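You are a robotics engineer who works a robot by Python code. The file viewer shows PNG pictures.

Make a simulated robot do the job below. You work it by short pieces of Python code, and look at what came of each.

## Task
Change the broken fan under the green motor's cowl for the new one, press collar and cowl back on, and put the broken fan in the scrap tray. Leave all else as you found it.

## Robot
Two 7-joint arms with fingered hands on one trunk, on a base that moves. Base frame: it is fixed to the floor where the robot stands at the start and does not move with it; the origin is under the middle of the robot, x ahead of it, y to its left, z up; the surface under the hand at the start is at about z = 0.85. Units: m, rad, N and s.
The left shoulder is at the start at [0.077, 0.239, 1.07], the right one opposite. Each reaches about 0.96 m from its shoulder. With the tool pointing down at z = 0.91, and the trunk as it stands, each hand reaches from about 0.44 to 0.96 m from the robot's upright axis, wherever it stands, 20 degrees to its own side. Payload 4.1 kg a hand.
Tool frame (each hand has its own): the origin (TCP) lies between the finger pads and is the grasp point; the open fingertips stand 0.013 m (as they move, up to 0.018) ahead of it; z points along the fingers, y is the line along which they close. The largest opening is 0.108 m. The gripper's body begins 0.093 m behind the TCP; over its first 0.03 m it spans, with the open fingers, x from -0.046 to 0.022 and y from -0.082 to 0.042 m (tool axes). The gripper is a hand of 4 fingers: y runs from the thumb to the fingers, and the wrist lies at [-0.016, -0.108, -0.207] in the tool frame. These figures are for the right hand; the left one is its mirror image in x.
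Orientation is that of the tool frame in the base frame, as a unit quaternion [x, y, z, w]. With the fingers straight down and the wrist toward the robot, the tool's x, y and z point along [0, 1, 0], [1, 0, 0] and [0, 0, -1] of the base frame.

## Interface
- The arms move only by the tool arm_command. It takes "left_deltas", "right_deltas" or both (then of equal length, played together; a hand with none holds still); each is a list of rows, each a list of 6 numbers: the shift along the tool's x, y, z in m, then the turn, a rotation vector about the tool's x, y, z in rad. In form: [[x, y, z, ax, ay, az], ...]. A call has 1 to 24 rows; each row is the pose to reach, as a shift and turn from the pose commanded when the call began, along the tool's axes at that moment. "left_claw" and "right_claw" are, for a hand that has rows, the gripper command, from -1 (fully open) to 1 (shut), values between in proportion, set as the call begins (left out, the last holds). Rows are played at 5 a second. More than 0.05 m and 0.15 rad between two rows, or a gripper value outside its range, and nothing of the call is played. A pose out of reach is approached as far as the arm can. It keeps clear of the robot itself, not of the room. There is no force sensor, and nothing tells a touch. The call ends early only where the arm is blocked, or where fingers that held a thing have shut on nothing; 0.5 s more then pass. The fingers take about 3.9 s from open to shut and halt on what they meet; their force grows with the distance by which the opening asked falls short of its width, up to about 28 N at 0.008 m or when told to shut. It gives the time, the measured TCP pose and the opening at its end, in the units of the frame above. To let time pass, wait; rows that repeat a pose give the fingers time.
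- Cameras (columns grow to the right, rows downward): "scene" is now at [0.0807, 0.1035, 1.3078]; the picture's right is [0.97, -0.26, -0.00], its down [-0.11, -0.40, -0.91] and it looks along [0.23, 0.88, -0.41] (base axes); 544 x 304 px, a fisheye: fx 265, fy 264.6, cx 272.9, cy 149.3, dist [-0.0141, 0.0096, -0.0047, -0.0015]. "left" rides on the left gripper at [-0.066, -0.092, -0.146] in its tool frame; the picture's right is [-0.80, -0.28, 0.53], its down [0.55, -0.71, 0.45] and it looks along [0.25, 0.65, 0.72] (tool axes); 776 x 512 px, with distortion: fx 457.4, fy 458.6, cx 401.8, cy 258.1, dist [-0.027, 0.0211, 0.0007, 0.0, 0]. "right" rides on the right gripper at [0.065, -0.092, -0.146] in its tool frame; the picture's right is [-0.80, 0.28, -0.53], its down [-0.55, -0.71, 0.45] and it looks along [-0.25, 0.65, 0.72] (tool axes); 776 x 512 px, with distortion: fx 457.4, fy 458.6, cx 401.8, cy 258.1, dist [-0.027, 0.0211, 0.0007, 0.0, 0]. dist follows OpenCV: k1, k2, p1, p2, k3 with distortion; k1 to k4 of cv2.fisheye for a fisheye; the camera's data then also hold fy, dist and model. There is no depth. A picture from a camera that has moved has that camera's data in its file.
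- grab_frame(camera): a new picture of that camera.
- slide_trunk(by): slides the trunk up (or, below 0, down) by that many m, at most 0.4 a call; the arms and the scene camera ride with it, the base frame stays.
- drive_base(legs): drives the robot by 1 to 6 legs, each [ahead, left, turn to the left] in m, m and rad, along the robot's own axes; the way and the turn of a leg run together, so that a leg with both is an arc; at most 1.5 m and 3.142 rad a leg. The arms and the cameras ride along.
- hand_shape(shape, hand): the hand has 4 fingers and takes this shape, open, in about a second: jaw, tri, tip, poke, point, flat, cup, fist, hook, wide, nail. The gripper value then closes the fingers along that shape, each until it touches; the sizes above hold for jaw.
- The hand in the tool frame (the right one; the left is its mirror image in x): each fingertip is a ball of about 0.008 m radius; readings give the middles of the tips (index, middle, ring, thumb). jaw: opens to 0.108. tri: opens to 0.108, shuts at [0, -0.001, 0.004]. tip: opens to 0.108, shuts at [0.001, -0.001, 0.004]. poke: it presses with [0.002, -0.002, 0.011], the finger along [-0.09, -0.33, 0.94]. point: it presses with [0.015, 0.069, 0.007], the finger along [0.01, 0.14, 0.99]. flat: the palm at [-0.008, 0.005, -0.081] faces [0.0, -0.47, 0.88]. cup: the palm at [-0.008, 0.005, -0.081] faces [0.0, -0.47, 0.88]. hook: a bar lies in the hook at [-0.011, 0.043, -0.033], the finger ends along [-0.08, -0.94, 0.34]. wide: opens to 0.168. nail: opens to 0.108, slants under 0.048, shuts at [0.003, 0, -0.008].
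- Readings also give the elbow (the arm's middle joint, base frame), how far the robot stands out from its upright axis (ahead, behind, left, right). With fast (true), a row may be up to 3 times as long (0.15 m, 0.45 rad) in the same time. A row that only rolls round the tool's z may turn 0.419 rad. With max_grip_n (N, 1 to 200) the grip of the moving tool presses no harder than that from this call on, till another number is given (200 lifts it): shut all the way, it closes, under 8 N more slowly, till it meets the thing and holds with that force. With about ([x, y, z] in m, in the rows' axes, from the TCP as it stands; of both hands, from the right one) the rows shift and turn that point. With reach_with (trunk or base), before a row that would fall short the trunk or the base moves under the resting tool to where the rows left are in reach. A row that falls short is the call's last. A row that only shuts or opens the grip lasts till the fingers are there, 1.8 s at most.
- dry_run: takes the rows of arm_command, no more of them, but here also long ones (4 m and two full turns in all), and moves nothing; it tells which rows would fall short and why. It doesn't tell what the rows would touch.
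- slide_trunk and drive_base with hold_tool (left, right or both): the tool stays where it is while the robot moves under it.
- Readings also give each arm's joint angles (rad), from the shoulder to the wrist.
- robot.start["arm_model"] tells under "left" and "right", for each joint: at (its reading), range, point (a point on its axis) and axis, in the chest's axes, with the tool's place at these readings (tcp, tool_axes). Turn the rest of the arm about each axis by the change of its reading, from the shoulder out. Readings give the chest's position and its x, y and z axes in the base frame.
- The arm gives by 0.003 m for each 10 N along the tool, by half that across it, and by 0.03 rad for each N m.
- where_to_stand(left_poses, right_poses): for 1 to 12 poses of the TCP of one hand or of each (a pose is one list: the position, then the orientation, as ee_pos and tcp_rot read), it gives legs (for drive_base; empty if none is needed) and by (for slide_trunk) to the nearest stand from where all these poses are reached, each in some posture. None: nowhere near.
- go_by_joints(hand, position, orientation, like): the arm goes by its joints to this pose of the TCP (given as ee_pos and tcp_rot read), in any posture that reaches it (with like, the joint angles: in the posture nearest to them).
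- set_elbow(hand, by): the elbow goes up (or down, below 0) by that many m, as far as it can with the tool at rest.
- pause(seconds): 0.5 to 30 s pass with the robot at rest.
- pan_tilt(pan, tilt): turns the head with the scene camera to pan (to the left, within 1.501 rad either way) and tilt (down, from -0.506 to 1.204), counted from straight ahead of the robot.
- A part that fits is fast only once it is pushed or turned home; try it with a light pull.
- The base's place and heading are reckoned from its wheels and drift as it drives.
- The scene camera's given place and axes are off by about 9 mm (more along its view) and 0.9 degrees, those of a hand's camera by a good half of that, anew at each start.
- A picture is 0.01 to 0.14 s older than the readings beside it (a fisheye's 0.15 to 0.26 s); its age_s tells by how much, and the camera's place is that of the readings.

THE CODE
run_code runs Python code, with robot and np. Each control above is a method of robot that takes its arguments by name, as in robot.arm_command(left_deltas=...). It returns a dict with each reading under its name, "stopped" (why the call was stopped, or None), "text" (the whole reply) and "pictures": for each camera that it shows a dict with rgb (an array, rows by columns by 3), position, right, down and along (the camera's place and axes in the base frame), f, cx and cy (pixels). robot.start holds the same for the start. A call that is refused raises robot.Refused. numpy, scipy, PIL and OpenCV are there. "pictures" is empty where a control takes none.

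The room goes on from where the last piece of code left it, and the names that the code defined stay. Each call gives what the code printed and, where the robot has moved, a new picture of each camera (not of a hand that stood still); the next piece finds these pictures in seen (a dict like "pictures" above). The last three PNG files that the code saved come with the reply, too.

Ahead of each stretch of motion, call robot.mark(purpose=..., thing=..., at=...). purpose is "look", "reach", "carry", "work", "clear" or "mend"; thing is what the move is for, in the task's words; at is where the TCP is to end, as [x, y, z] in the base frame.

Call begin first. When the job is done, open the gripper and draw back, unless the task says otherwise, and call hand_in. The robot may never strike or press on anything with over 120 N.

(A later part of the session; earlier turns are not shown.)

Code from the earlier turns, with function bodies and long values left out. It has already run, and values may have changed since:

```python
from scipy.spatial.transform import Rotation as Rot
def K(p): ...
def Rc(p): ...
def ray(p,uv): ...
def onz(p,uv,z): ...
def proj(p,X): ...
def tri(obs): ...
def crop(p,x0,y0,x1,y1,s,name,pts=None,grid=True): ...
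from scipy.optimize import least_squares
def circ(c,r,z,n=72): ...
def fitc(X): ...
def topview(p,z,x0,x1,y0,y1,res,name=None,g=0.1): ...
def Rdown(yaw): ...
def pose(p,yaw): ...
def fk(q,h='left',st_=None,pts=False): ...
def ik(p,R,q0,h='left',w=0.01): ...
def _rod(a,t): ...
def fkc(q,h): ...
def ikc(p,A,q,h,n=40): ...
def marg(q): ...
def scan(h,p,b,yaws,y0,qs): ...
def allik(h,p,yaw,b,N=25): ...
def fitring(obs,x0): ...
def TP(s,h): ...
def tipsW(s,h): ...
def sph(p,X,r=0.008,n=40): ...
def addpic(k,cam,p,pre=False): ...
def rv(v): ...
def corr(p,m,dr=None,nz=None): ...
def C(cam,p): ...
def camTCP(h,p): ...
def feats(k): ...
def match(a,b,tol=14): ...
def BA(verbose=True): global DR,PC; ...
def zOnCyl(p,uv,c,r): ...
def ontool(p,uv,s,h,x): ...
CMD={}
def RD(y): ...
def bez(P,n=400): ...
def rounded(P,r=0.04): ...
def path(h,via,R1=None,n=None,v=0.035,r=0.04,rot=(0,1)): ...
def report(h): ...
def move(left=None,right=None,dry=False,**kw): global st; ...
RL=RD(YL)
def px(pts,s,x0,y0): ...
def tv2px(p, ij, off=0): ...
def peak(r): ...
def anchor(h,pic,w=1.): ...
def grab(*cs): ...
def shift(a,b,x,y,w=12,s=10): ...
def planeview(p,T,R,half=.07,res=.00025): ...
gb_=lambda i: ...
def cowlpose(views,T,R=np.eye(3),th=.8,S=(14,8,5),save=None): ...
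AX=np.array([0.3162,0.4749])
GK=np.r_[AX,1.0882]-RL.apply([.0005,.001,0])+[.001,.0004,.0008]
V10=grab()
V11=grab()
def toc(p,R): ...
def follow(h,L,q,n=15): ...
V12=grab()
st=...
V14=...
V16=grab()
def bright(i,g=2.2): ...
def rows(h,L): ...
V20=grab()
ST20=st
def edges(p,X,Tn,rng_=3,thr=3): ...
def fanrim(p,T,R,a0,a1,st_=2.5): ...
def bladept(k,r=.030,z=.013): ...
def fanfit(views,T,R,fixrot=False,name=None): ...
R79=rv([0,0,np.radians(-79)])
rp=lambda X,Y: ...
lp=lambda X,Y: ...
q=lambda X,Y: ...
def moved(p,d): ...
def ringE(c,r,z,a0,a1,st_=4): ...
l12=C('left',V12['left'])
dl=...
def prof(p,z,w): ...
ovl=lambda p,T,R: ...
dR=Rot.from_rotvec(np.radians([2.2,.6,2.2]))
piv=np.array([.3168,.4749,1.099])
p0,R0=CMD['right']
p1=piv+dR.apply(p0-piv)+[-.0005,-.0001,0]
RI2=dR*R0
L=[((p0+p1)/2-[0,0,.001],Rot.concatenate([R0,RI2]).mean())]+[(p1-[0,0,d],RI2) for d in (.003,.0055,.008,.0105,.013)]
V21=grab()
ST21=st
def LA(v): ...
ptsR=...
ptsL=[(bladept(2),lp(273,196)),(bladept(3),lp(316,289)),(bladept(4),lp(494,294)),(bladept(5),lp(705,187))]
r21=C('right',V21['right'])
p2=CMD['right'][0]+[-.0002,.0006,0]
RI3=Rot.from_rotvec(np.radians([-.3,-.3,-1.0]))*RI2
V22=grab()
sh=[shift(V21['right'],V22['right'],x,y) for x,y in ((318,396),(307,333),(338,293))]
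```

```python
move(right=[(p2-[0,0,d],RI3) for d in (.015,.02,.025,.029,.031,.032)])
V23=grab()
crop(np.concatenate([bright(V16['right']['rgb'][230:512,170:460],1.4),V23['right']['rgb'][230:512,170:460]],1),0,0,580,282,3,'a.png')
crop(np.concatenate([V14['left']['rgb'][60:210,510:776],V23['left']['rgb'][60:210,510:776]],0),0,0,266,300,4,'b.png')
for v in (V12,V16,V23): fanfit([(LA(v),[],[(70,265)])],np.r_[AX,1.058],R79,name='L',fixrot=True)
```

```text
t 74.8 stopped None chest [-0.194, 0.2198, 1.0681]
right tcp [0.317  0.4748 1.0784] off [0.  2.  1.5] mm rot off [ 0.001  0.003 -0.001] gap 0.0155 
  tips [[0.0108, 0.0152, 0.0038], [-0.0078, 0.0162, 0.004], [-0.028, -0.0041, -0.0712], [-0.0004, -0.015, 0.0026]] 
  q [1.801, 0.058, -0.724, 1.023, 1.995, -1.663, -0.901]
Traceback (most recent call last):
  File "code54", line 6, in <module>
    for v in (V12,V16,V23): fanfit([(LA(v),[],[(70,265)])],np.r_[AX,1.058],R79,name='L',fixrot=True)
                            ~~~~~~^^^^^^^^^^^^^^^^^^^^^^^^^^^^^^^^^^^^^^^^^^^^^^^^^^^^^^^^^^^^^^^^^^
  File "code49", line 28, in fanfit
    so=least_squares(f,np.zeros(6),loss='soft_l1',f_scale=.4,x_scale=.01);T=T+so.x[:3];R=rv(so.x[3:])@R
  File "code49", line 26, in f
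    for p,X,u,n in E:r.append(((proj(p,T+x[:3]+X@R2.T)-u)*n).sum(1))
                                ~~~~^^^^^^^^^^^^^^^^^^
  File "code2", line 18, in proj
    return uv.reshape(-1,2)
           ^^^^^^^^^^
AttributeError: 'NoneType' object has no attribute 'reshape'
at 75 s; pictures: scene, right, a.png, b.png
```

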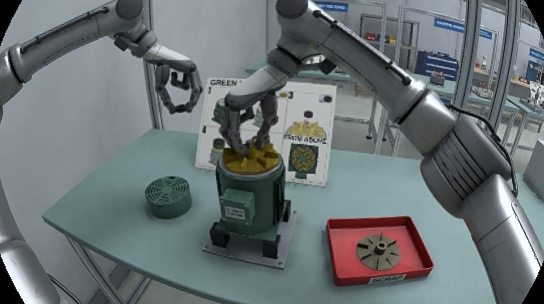

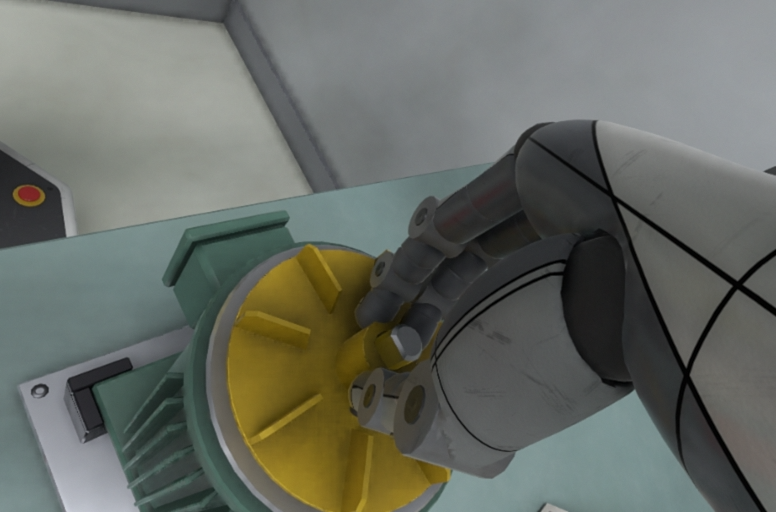

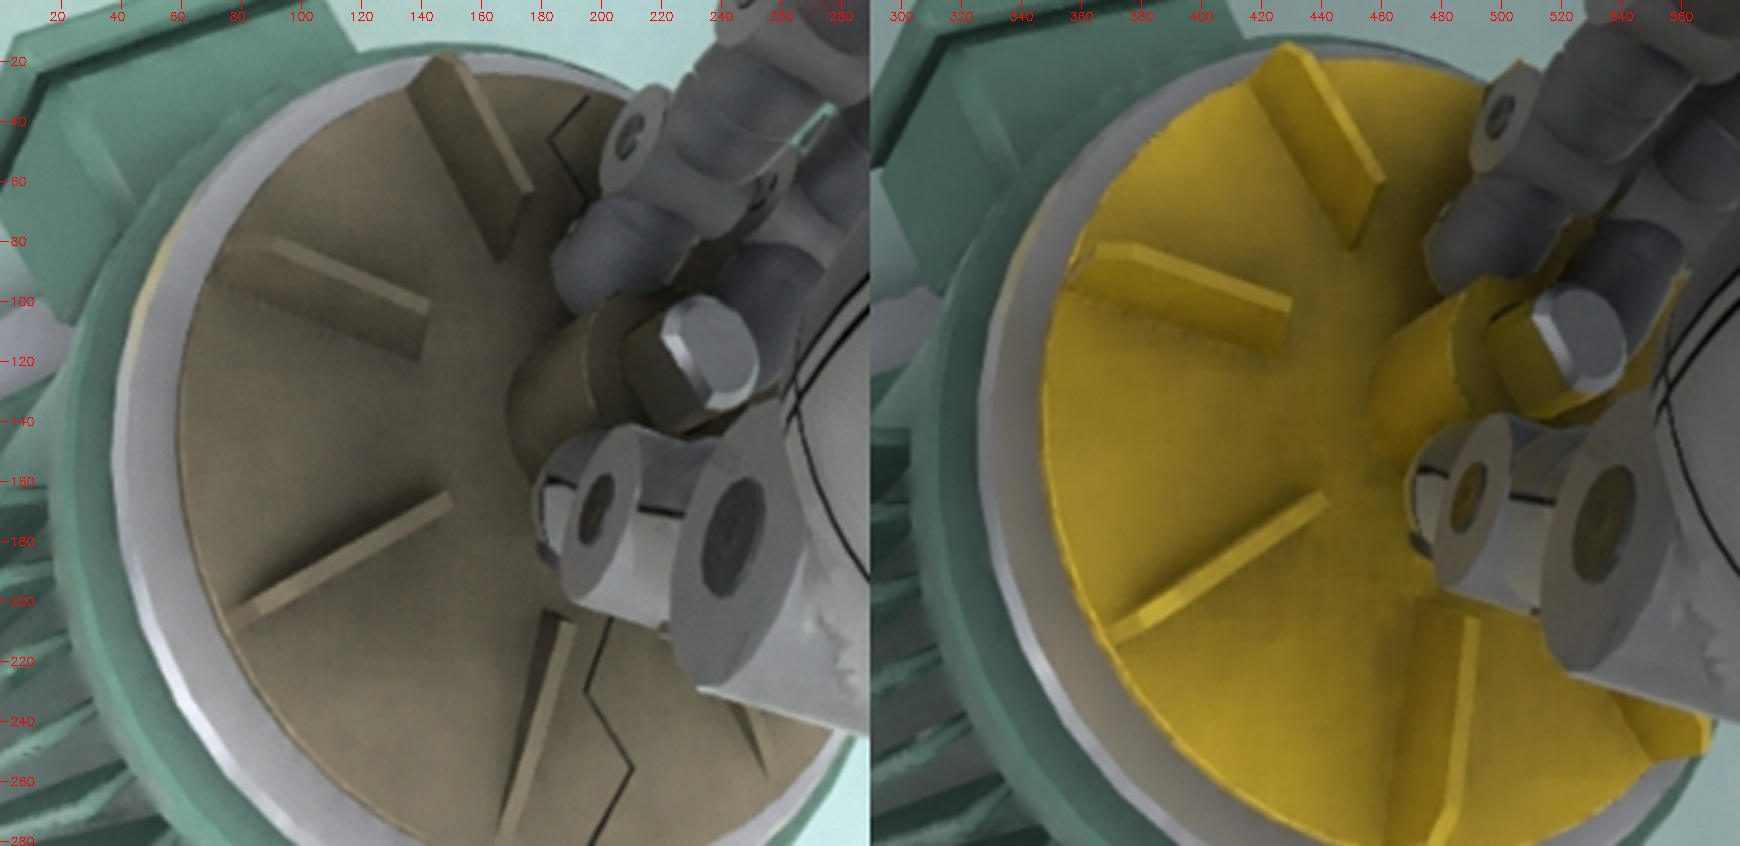

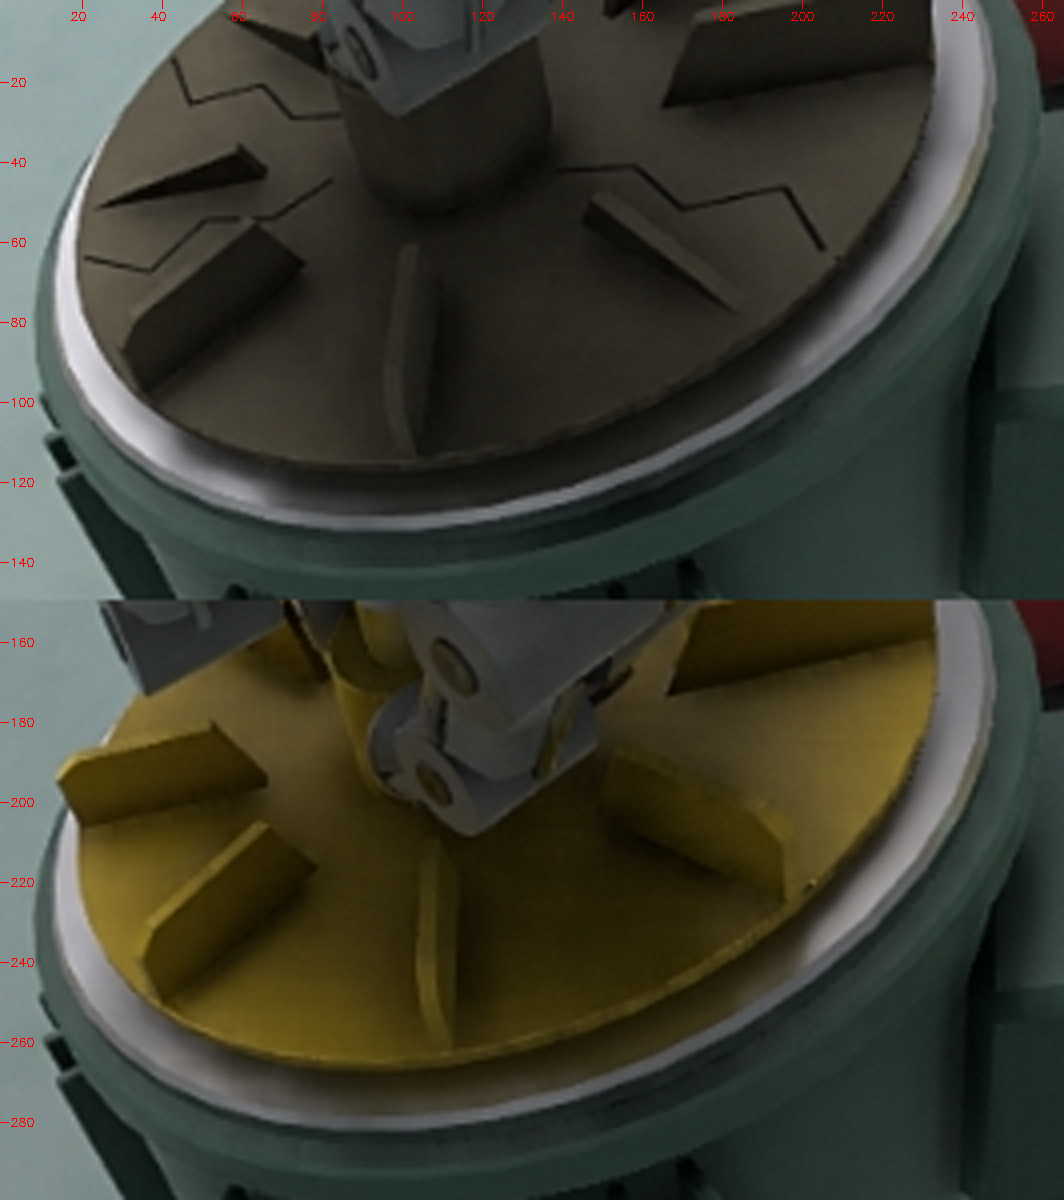

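```python
WR=np.array([0.3089,0.259,1.1815])
robot.mark(purpose="clear",thing="new fan",at=WR.tolist())
move(right=[CMD['right']],right_claw=0.42)
pr0=CMD['right'][0]
R_=path('right',[pr0+[0,0,.06],WR],RD(35),n=18,r=.03,rot=(.08,1))
L=[CMD['left']]*10+path('left',[GK+[0,0,.036],GK+[0,0,.016]],n=10,r=.025);R_+=[R_[-1]]*2
print(np.max([(a[1]*b[1].inv()).magnitude() for a,b in zip(R_[1:],R_)]),np.min([np.linalg.norm(a[0]-b[0]) for a,b in zip(L,R_)]))
d=robot.dry_run(right_deltas=rows('right',R_),left_deltas=rows('left',L))['text'];print(d)
if d.startswith('every row') and st['right_finger_gap']>.026:
    robot.mark(purpose="carry",thing="collar",at=GK.tolist())
    move(L,R_)
    V24=grab();ST24=st;print(camTCP('left',V24['left'])[0])
    crop(np.concatenate([V11['left']['rgb'][250:450,310:510],V24['left']['rgb'][250:450,310:510]],1),0,0,400,200,4,'a.png')
    crop(np.concatenate([V11['right']['rgb'][0:200,50:250],V24['right']['rgb'][0:200,50:250]],1),0,0,400,200,4,'b.png')
```

```text
t 76.3 stopped None chest [-0.1943, 0.2197, 1.0681]
right tcp [0.3169 0.4738 1.0779] off [-0.1  1.   1. ] mm rot off [-0.001 -0.     0.001] gap 0.0325 
  tips [[0.009, 0.023, 0.0043], [-0.0092, 0.0238, 0.0045], [-0.026, -0.0068, -0.0616], [-0.0013, -0.0217, 0.0021]] 
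  q [1.799, 0.058, -0.726, 1.026, 1.995, -1.663, -0.899]
0.13743761822216097 0.1889814741305928
every row is in reach
left fingertips at the last pose, as now bent (base frame): [[0.322, 0.458, 1.1], [0.334, 0.473, 1.1], [0.33, 0.499, 1.175], [0.302, 0.488, 1.101]]
right fingertips at the last pose, as now bent (base frame): [[0.323, 0.279, 1.178], [0.334, 0.265, 1.178], [0.319, 0.233, 1.243], [0.292, 0.246, 1.18]]
t 80.8 stopped None chest [-0.1949, 0.2175, 1.0695]
left tcp [0.3167 0.4759 1.1033] off [ 0.6  0.3 -1.7] mm rot off [-0.001  0.002  0.001] gap 0.019 
  tips [[-0.0094, 0.0161, 0.0034], [0.0089, 0.015, 0.0036], [0.0271, -0.0042, -0.0708], [0.0008, -0.019, 0.003]] 
  q [-0.339, 2.292, 0.763, 2.114, 2.236, -0.819, 0.14]
right tcp [0.3077 0.2582 1.1819] off [-1.2 -0.8  0.4] mm rot off [ 0.002 -0.001  0.008] gap 0.0298 
  tips [[0.0082, 0.0229, 0.0051], [-0.0092, 0.0234, 0.0039], [-0.0274, -0.0073, -0.0592], [-0.0011, -0.0249, 0.0036]] 
  q [1.925, 0.843, -0.983, 2.054, 1.62, -1.464, 1.121]
[0.3164 0.4752 1.1036]
at 81 s; pictures: scene, right, left, a.png, b.png
```

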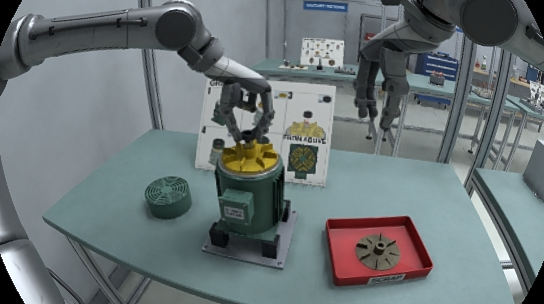

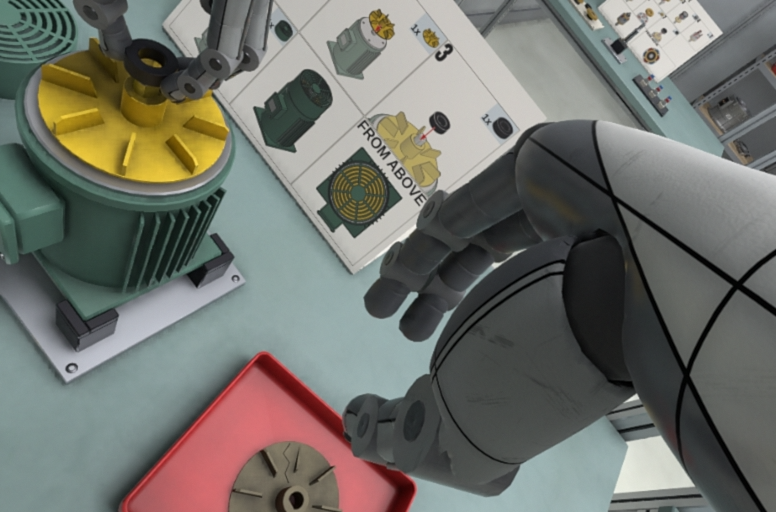

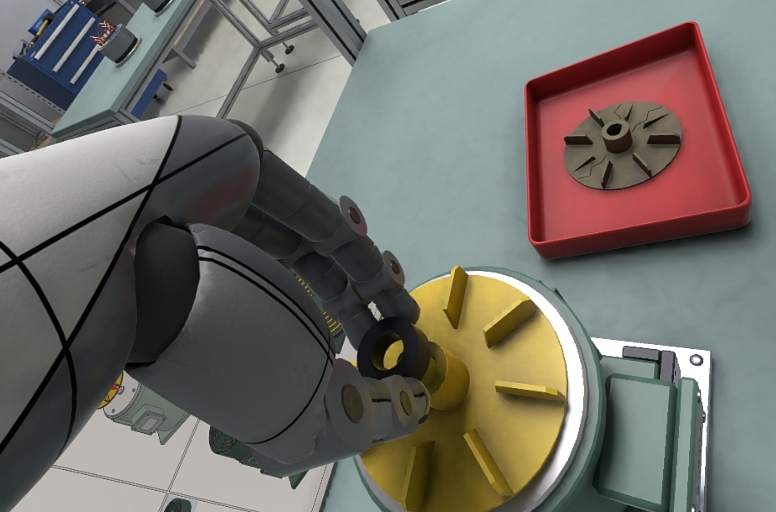

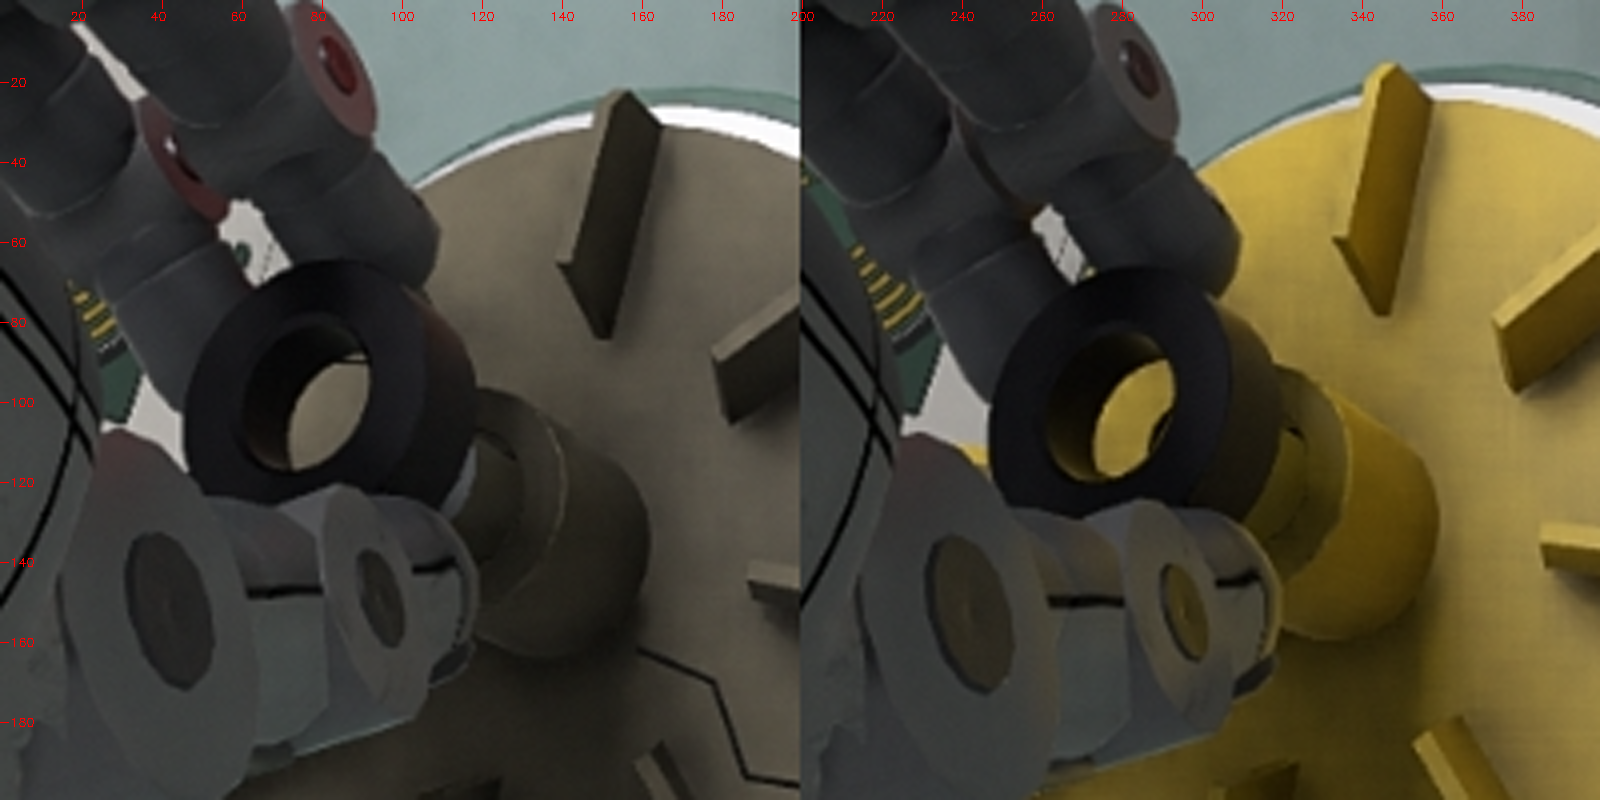

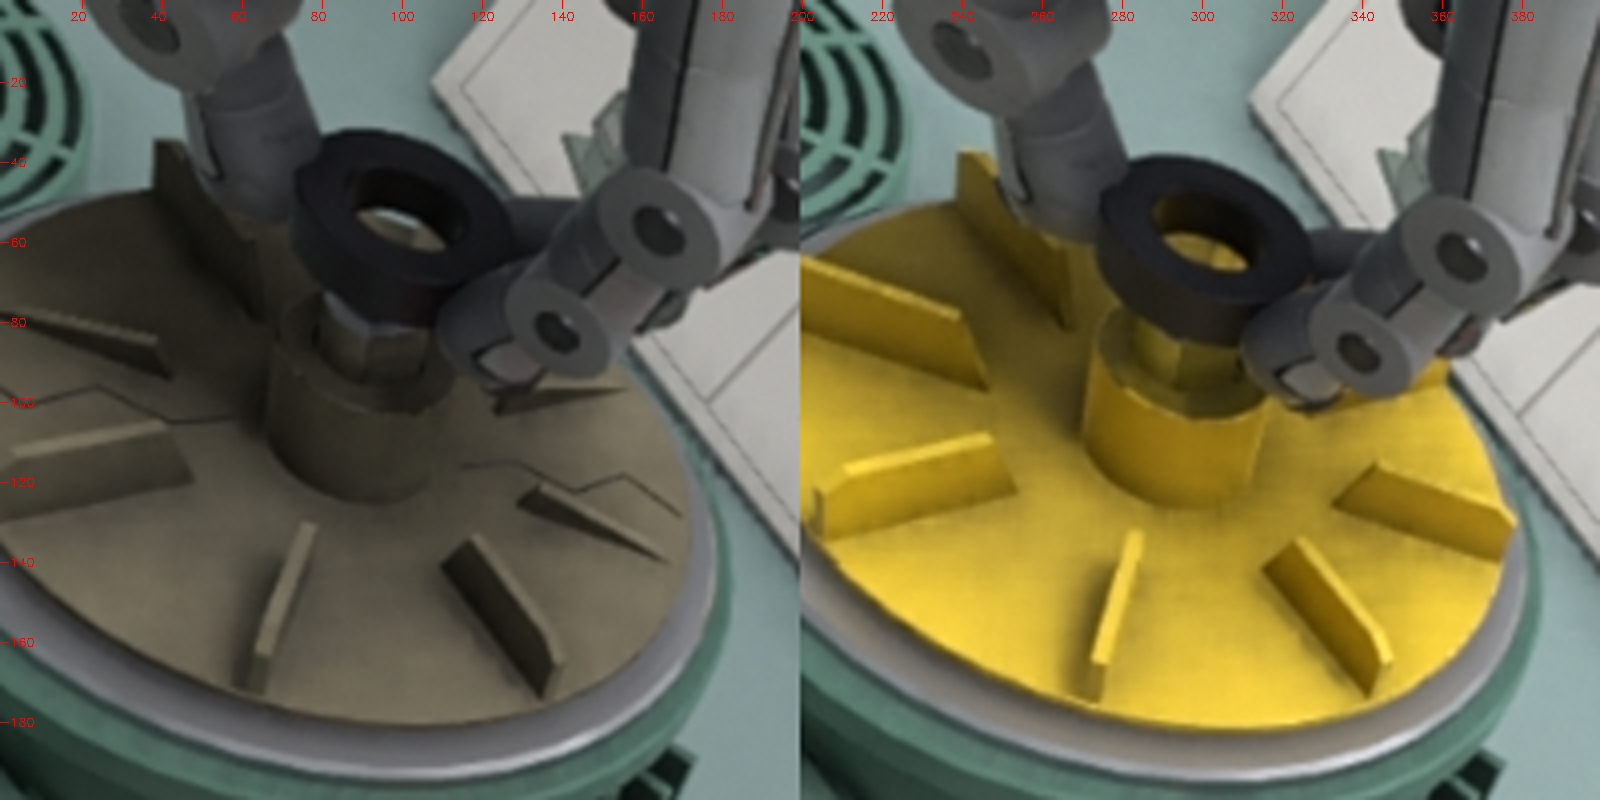

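```python
def ringsfit(items,c0,show=None):
    c=np.array(c0,float)
    for rg_ in (3.5,2,1.5):
        E=[]
        for p,r,dz,a0,a1 in items:
            X,Tn=ringE([0,0],r,dz,a0,a1,6 if r<.03 else 3);ok,u,n=edges(p,X+c,Tn,rg_,2)
            if ok.any():E.append((p,X[ok],u[ok],n[ok]))
        so=least_squares(lambda x:np.concatenate([((proj(p,X+x)-u)*n).sum(1) for p,X,u,n in E]),c,loss='cauchy',f_scale=.5,x_scale=.001);c=so.x
    print(c,'res %.2f'%np.median(np.abs(so.fun)),[len(e[1]) for e in E]);return c
l=C('left',V24['left']);r_=C('right',V24['right'])
cc=ringsfit([(l,.014,0,-60,60),(l,.014,-.008,-170,-90),(r_,.014,0,10,130),(r_,.014,-.008,-190,-100)],np.r_[AX,1.1045])
ch=ringsfit([(l,.0125,0,-160,-90),(r_,.0125,0,-200,-70),(l,.0125,-.0225,-170,-90),(r_,.0125,-.0225,-190,-130)],np.r_[AX,1.0805])
cd=ringsfit([(l,.054,0,-200,-60),(r_,.054,-.002,-200,-50)],np.r_[AX,1.058])
ov=lambda p:proj(p,np.r_[circ(cc,.014,cc[2],40),circ(cc,.014,cc[2]-.008,40),circ(ch,.0125,ch[2],40),circ(ch,.007,ch[2],20),circ(ch,.0125,ch[2]-.0225,40)])
crop(l,340,300,490,430,7,'a.png',ov(l));crop(r_,100,25,200,140,8,'b.png',ov(r_))
```

```text
[0.3145 0.4752 1.1073] res 0.23 [20, 13, 19, 14]
[0.3154 0.475  1.0816] res 0.13 [12, 21, 14, 10]
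[0.3154 0.4752 1.0602] res 0.21 [35, 50]
at 81 s; pictures: a.png, b.png
```

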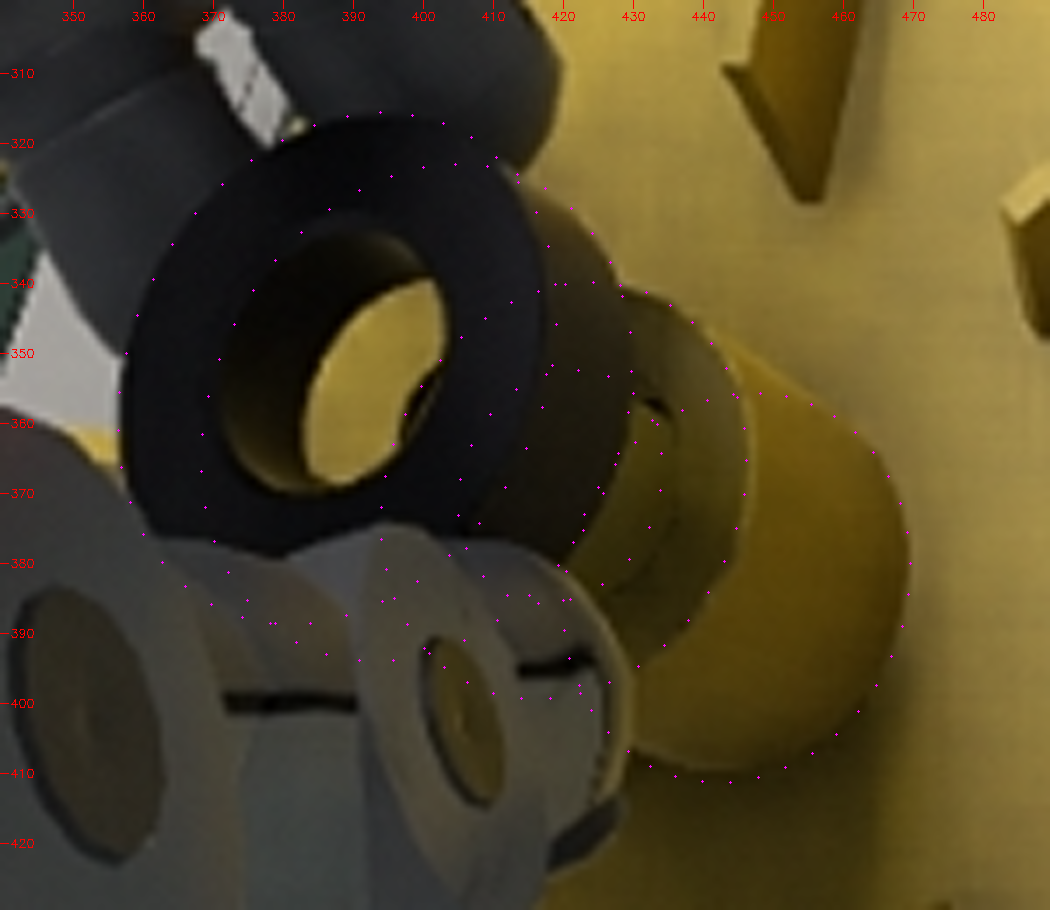

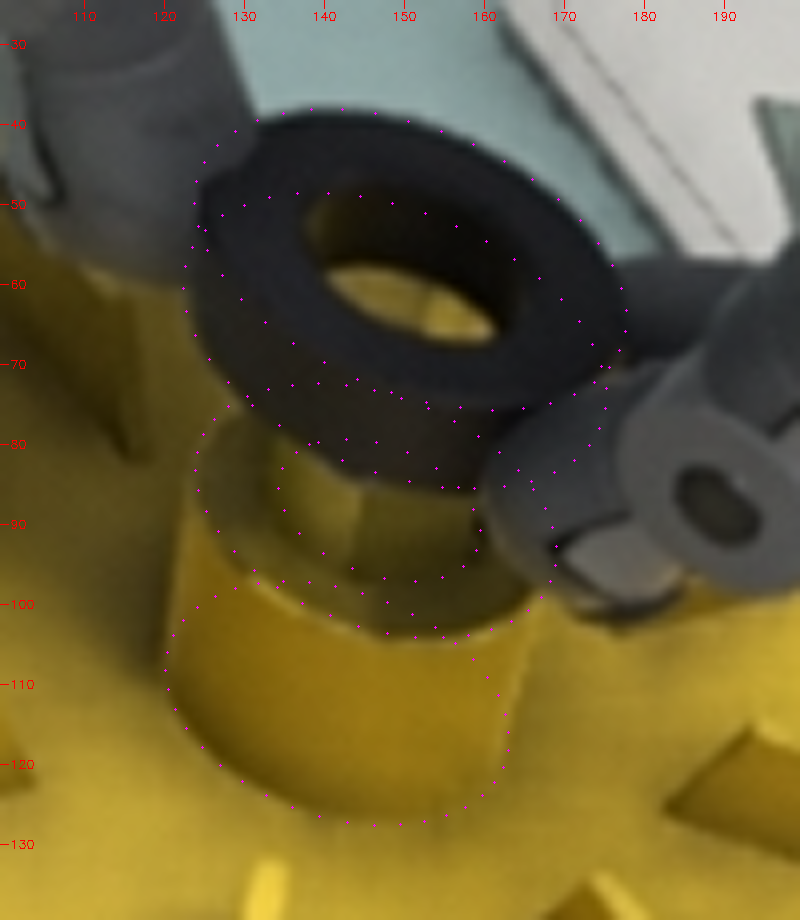

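```python
pc=CMD['left'][0]+[.0006,-.0003,0]
move([(pc-[0,0,d],RL) for d in (.002,.005,.008,.011,.014)])
V25=grab();print(camTCP('left',V25['left'])[0])
crop(np.concatenate([V10['left']['rgb'][270:430,320:480],V25['left']['rgb'][270:430,320:480]],1),0,0,320,160,5,'a.png')
crop(np.concatenate([V10['right']['rgb'][10:150,70:230],V25['right']['rgb'][10:150,70:230]],1),0,0,320,140,5,'b.png')
```

```text
t 82.3 stopped None chest [-0.195, 0.2176, 1.0695]
left tcp [0.316  0.4744 1.0896] off [-0.7 -0.9 -1.4] mm rot off [-0.001  0.002  0.001] gap 0.019 
  tips [[-0.0094, 0.0161, 0.0034], [0.0089, 0.015, 0.0036], [0.0271, -0.0042, -0.0708], [0.0008, -0.019, 0.003]] 
  q [-0.351, 2.292, 0.744, 2.142, 2.208, -0.78, 0.154]
[0.3158 0.4749 1.0906]
at 82 s; pictures: scene, left, a.png, b.png
```

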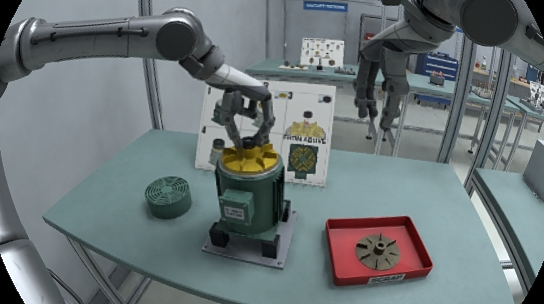

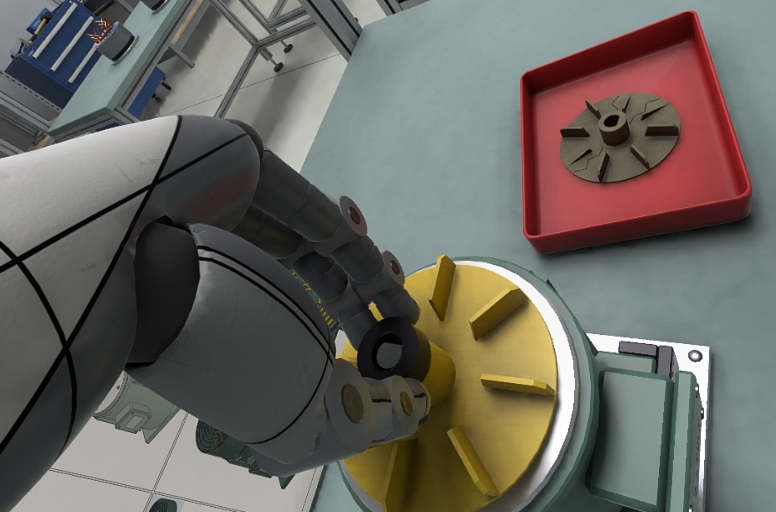

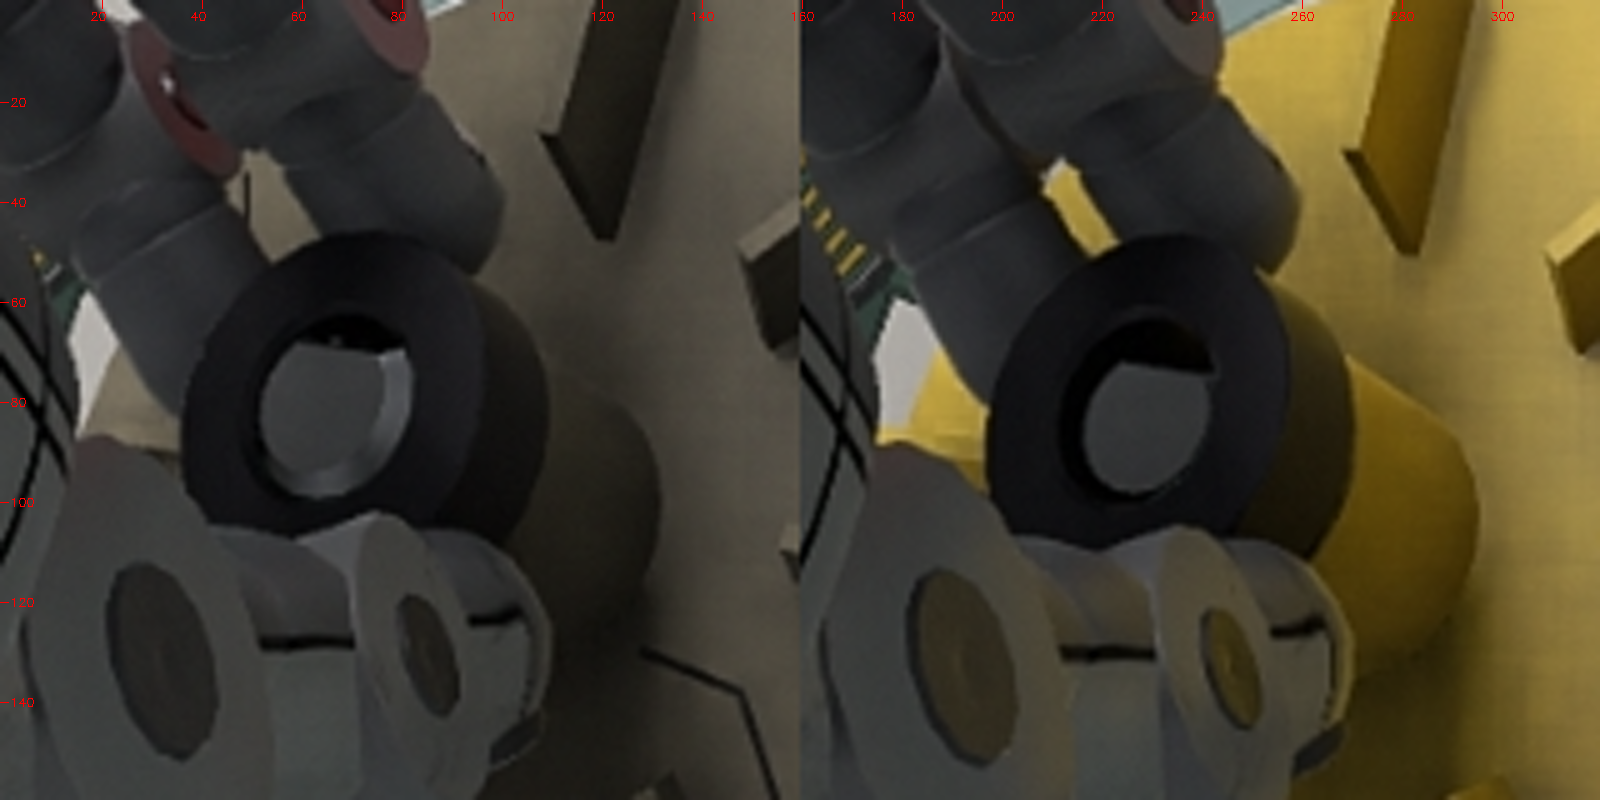

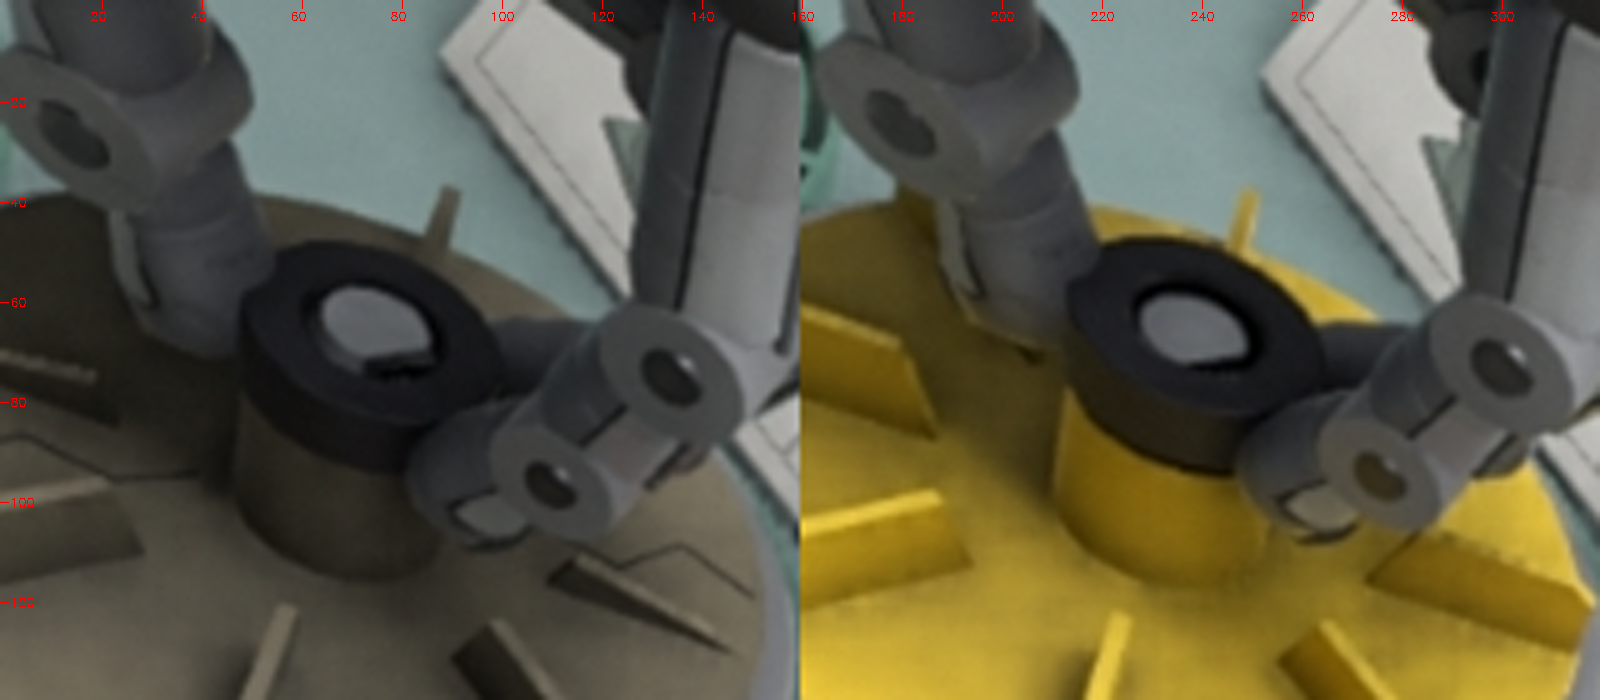

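```python
robot.mark(purpose="work",thing="collar",at=(pc-[0,0,.0215]).tolist())
move([(pc-[0,0,d],RL) for d in (.016,.018,.02,.0215)])
V26=grab();print(camTCP('left',V26['left'])[0])
def cmpcol(v):
    crop(np.concatenate([V10['left']['rgb'][270:430,320:480],v['left']['rgb'][270:430,320:480]],1),0,0,320,160,5,'a.png')
    crop(np.concatenate([V10['right']['rgb'][10:150,70:230],v['right']['rgb'][10:150,70:230]],1),0,0,320,140,5,'b.png')
cmpcol(V26)
```

```text
t 83.6 stopped None chest [-0.1958, 0.2173, 1.0692]
left tcp [0.3159 0.4754 1.0883] off [-0.8  0.1  4.8] mm rot off [-0.002 -0.001 -0.001] gap 0.018 
  tips [[-0.0094, 0.0151, 0.0032], [0.009, 0.0141, 0.0044], [0.0271, -0.0042, -0.0708], [0.0008, -0.019, 0.003]] 
  q [-0.356, 2.292, 0.737, 2.147, 2.197, -0.766, 0.157]
[0.3153 0.4742 1.0857]
at 84 s; pictures: scene, left, a.png, b.png
```

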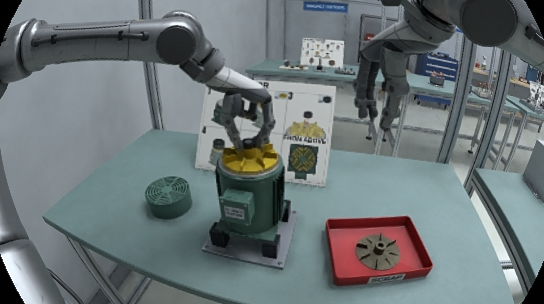

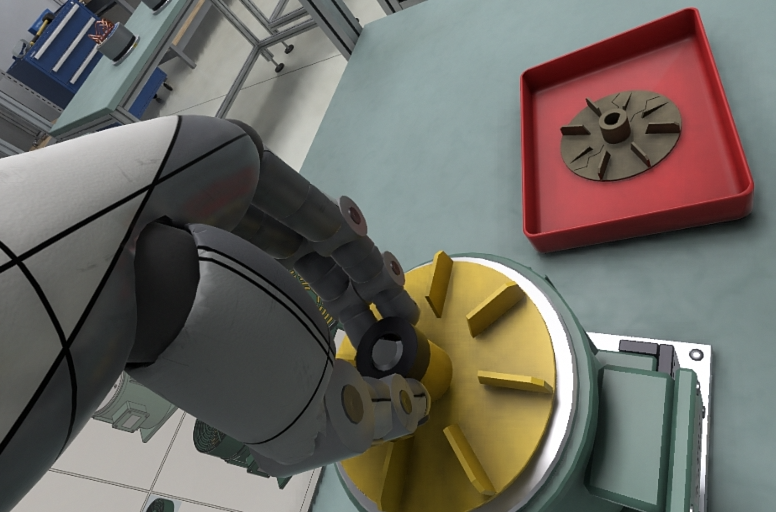

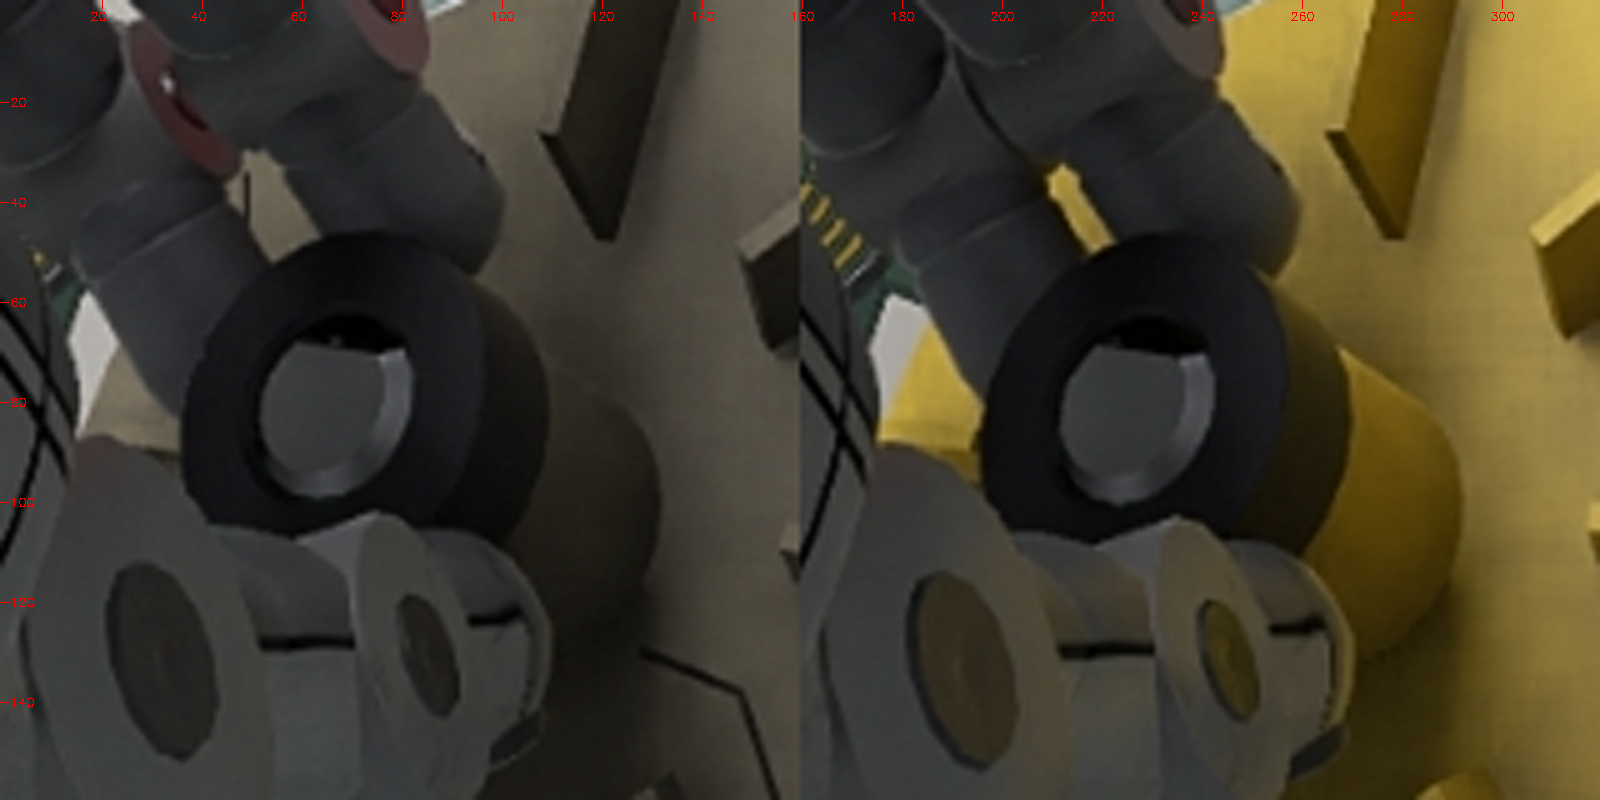

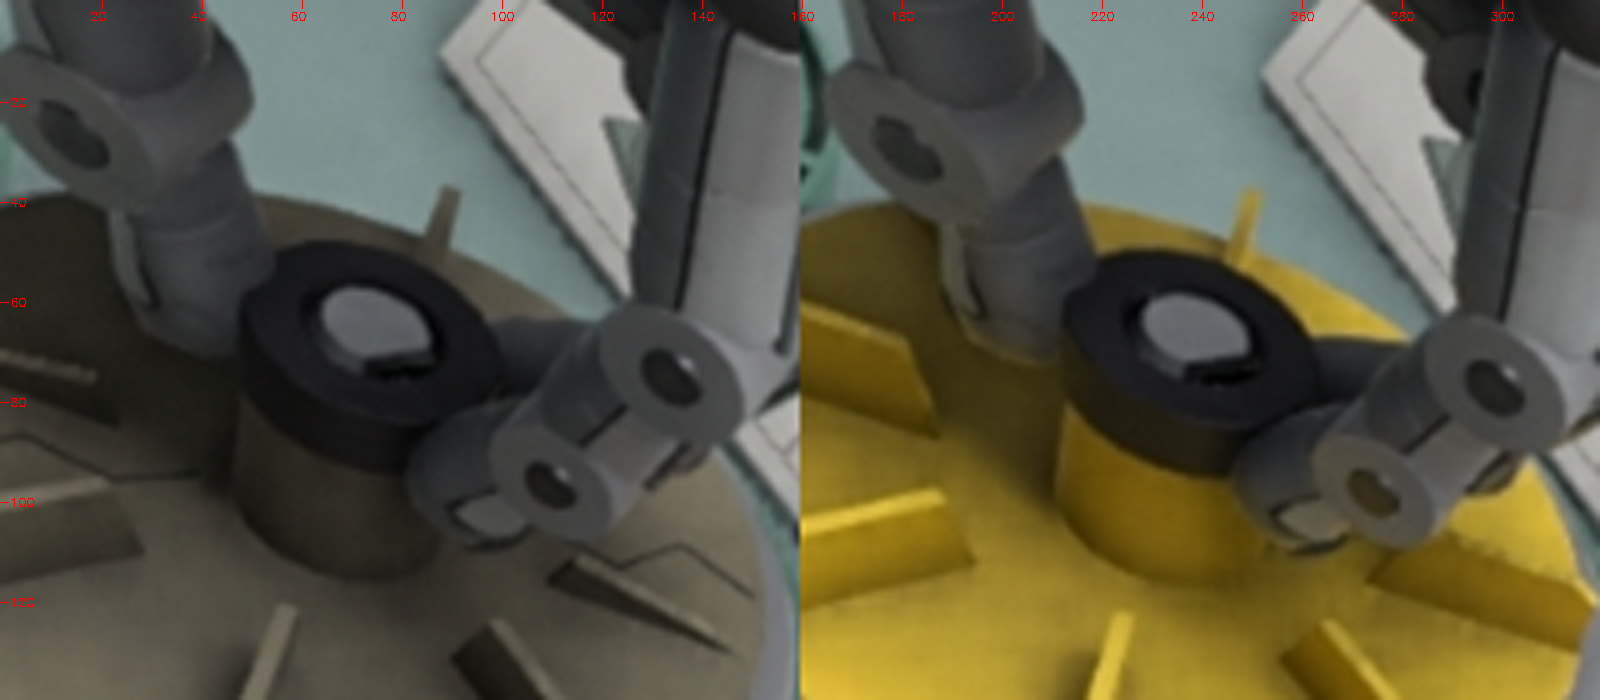

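```python
move([(pc-[0,0,d],RL) for d in (.018,.016,.0148)])
V27=grab();print(camTCP('left',V27['left'])[0]);cmpcol(V27)
def coltop(v,x0=136,x1=146,y0=52,y1=66):
    g=v['right']['rgb'][y0:y1,x0:x1,0].astype(float).mean(1);lo,hi=g[-2:].mean(),g[3:5].mean();return y0+3+((g[3:]-lo)/(hi-lo)).clip(0,1).sum()
print([round(coltop(v),2) for v in (V25,V26,V27)],shift(V26['right'],V27['right'],178,145),shift(V26['right'],V27['right'],205,90),shift(V26['right'],V25['right'],205,90))
print([fk(q,'left')[0] for q in ([-0.351, 2.292, 0.744, 2.142, 2.208, -0.78, 0.154],[-0.356, 2.292, 0.737, 2.147, 2.197, -0.766, 0.157],st['left_joint angles'])])
```

```text
t 84.7 stopped None chest [-0.1945, 0.2173, 1.0681]
left tcp [0.3169 0.4748 1.088 ] off [ 0.2 -0.5 -2.2] mm rot off [ 0.001  0.003 -0.004] gap 0.0173 
  tips [[-0.0101, 0.0151, 0.0028], [0.0085, 0.0154, 0.0041], [0.0271, -0.0042, -0.0708], [0.0008, -0.019, 0.003]] 
  q [-0.351, 2.29, 0.74, 2.145, 2.203, -0.777, 0.155]
[0.3158 0.4756 1.0873]
[np.float64(57.37), np.float64(59.8), np.float64(60.04)] [-1.19  0.34  0.98] [-1.61 -0.82  0.96] [ 1.37 -3.86  0.95]
[array([0.313 , 0.4714, 1.0911]), array([0.3147, 0.4721, 1.0873]), array([0.3131, 0.4724, 1.0895])]
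at 85 s; pictures: scene, a.png, b.png
```

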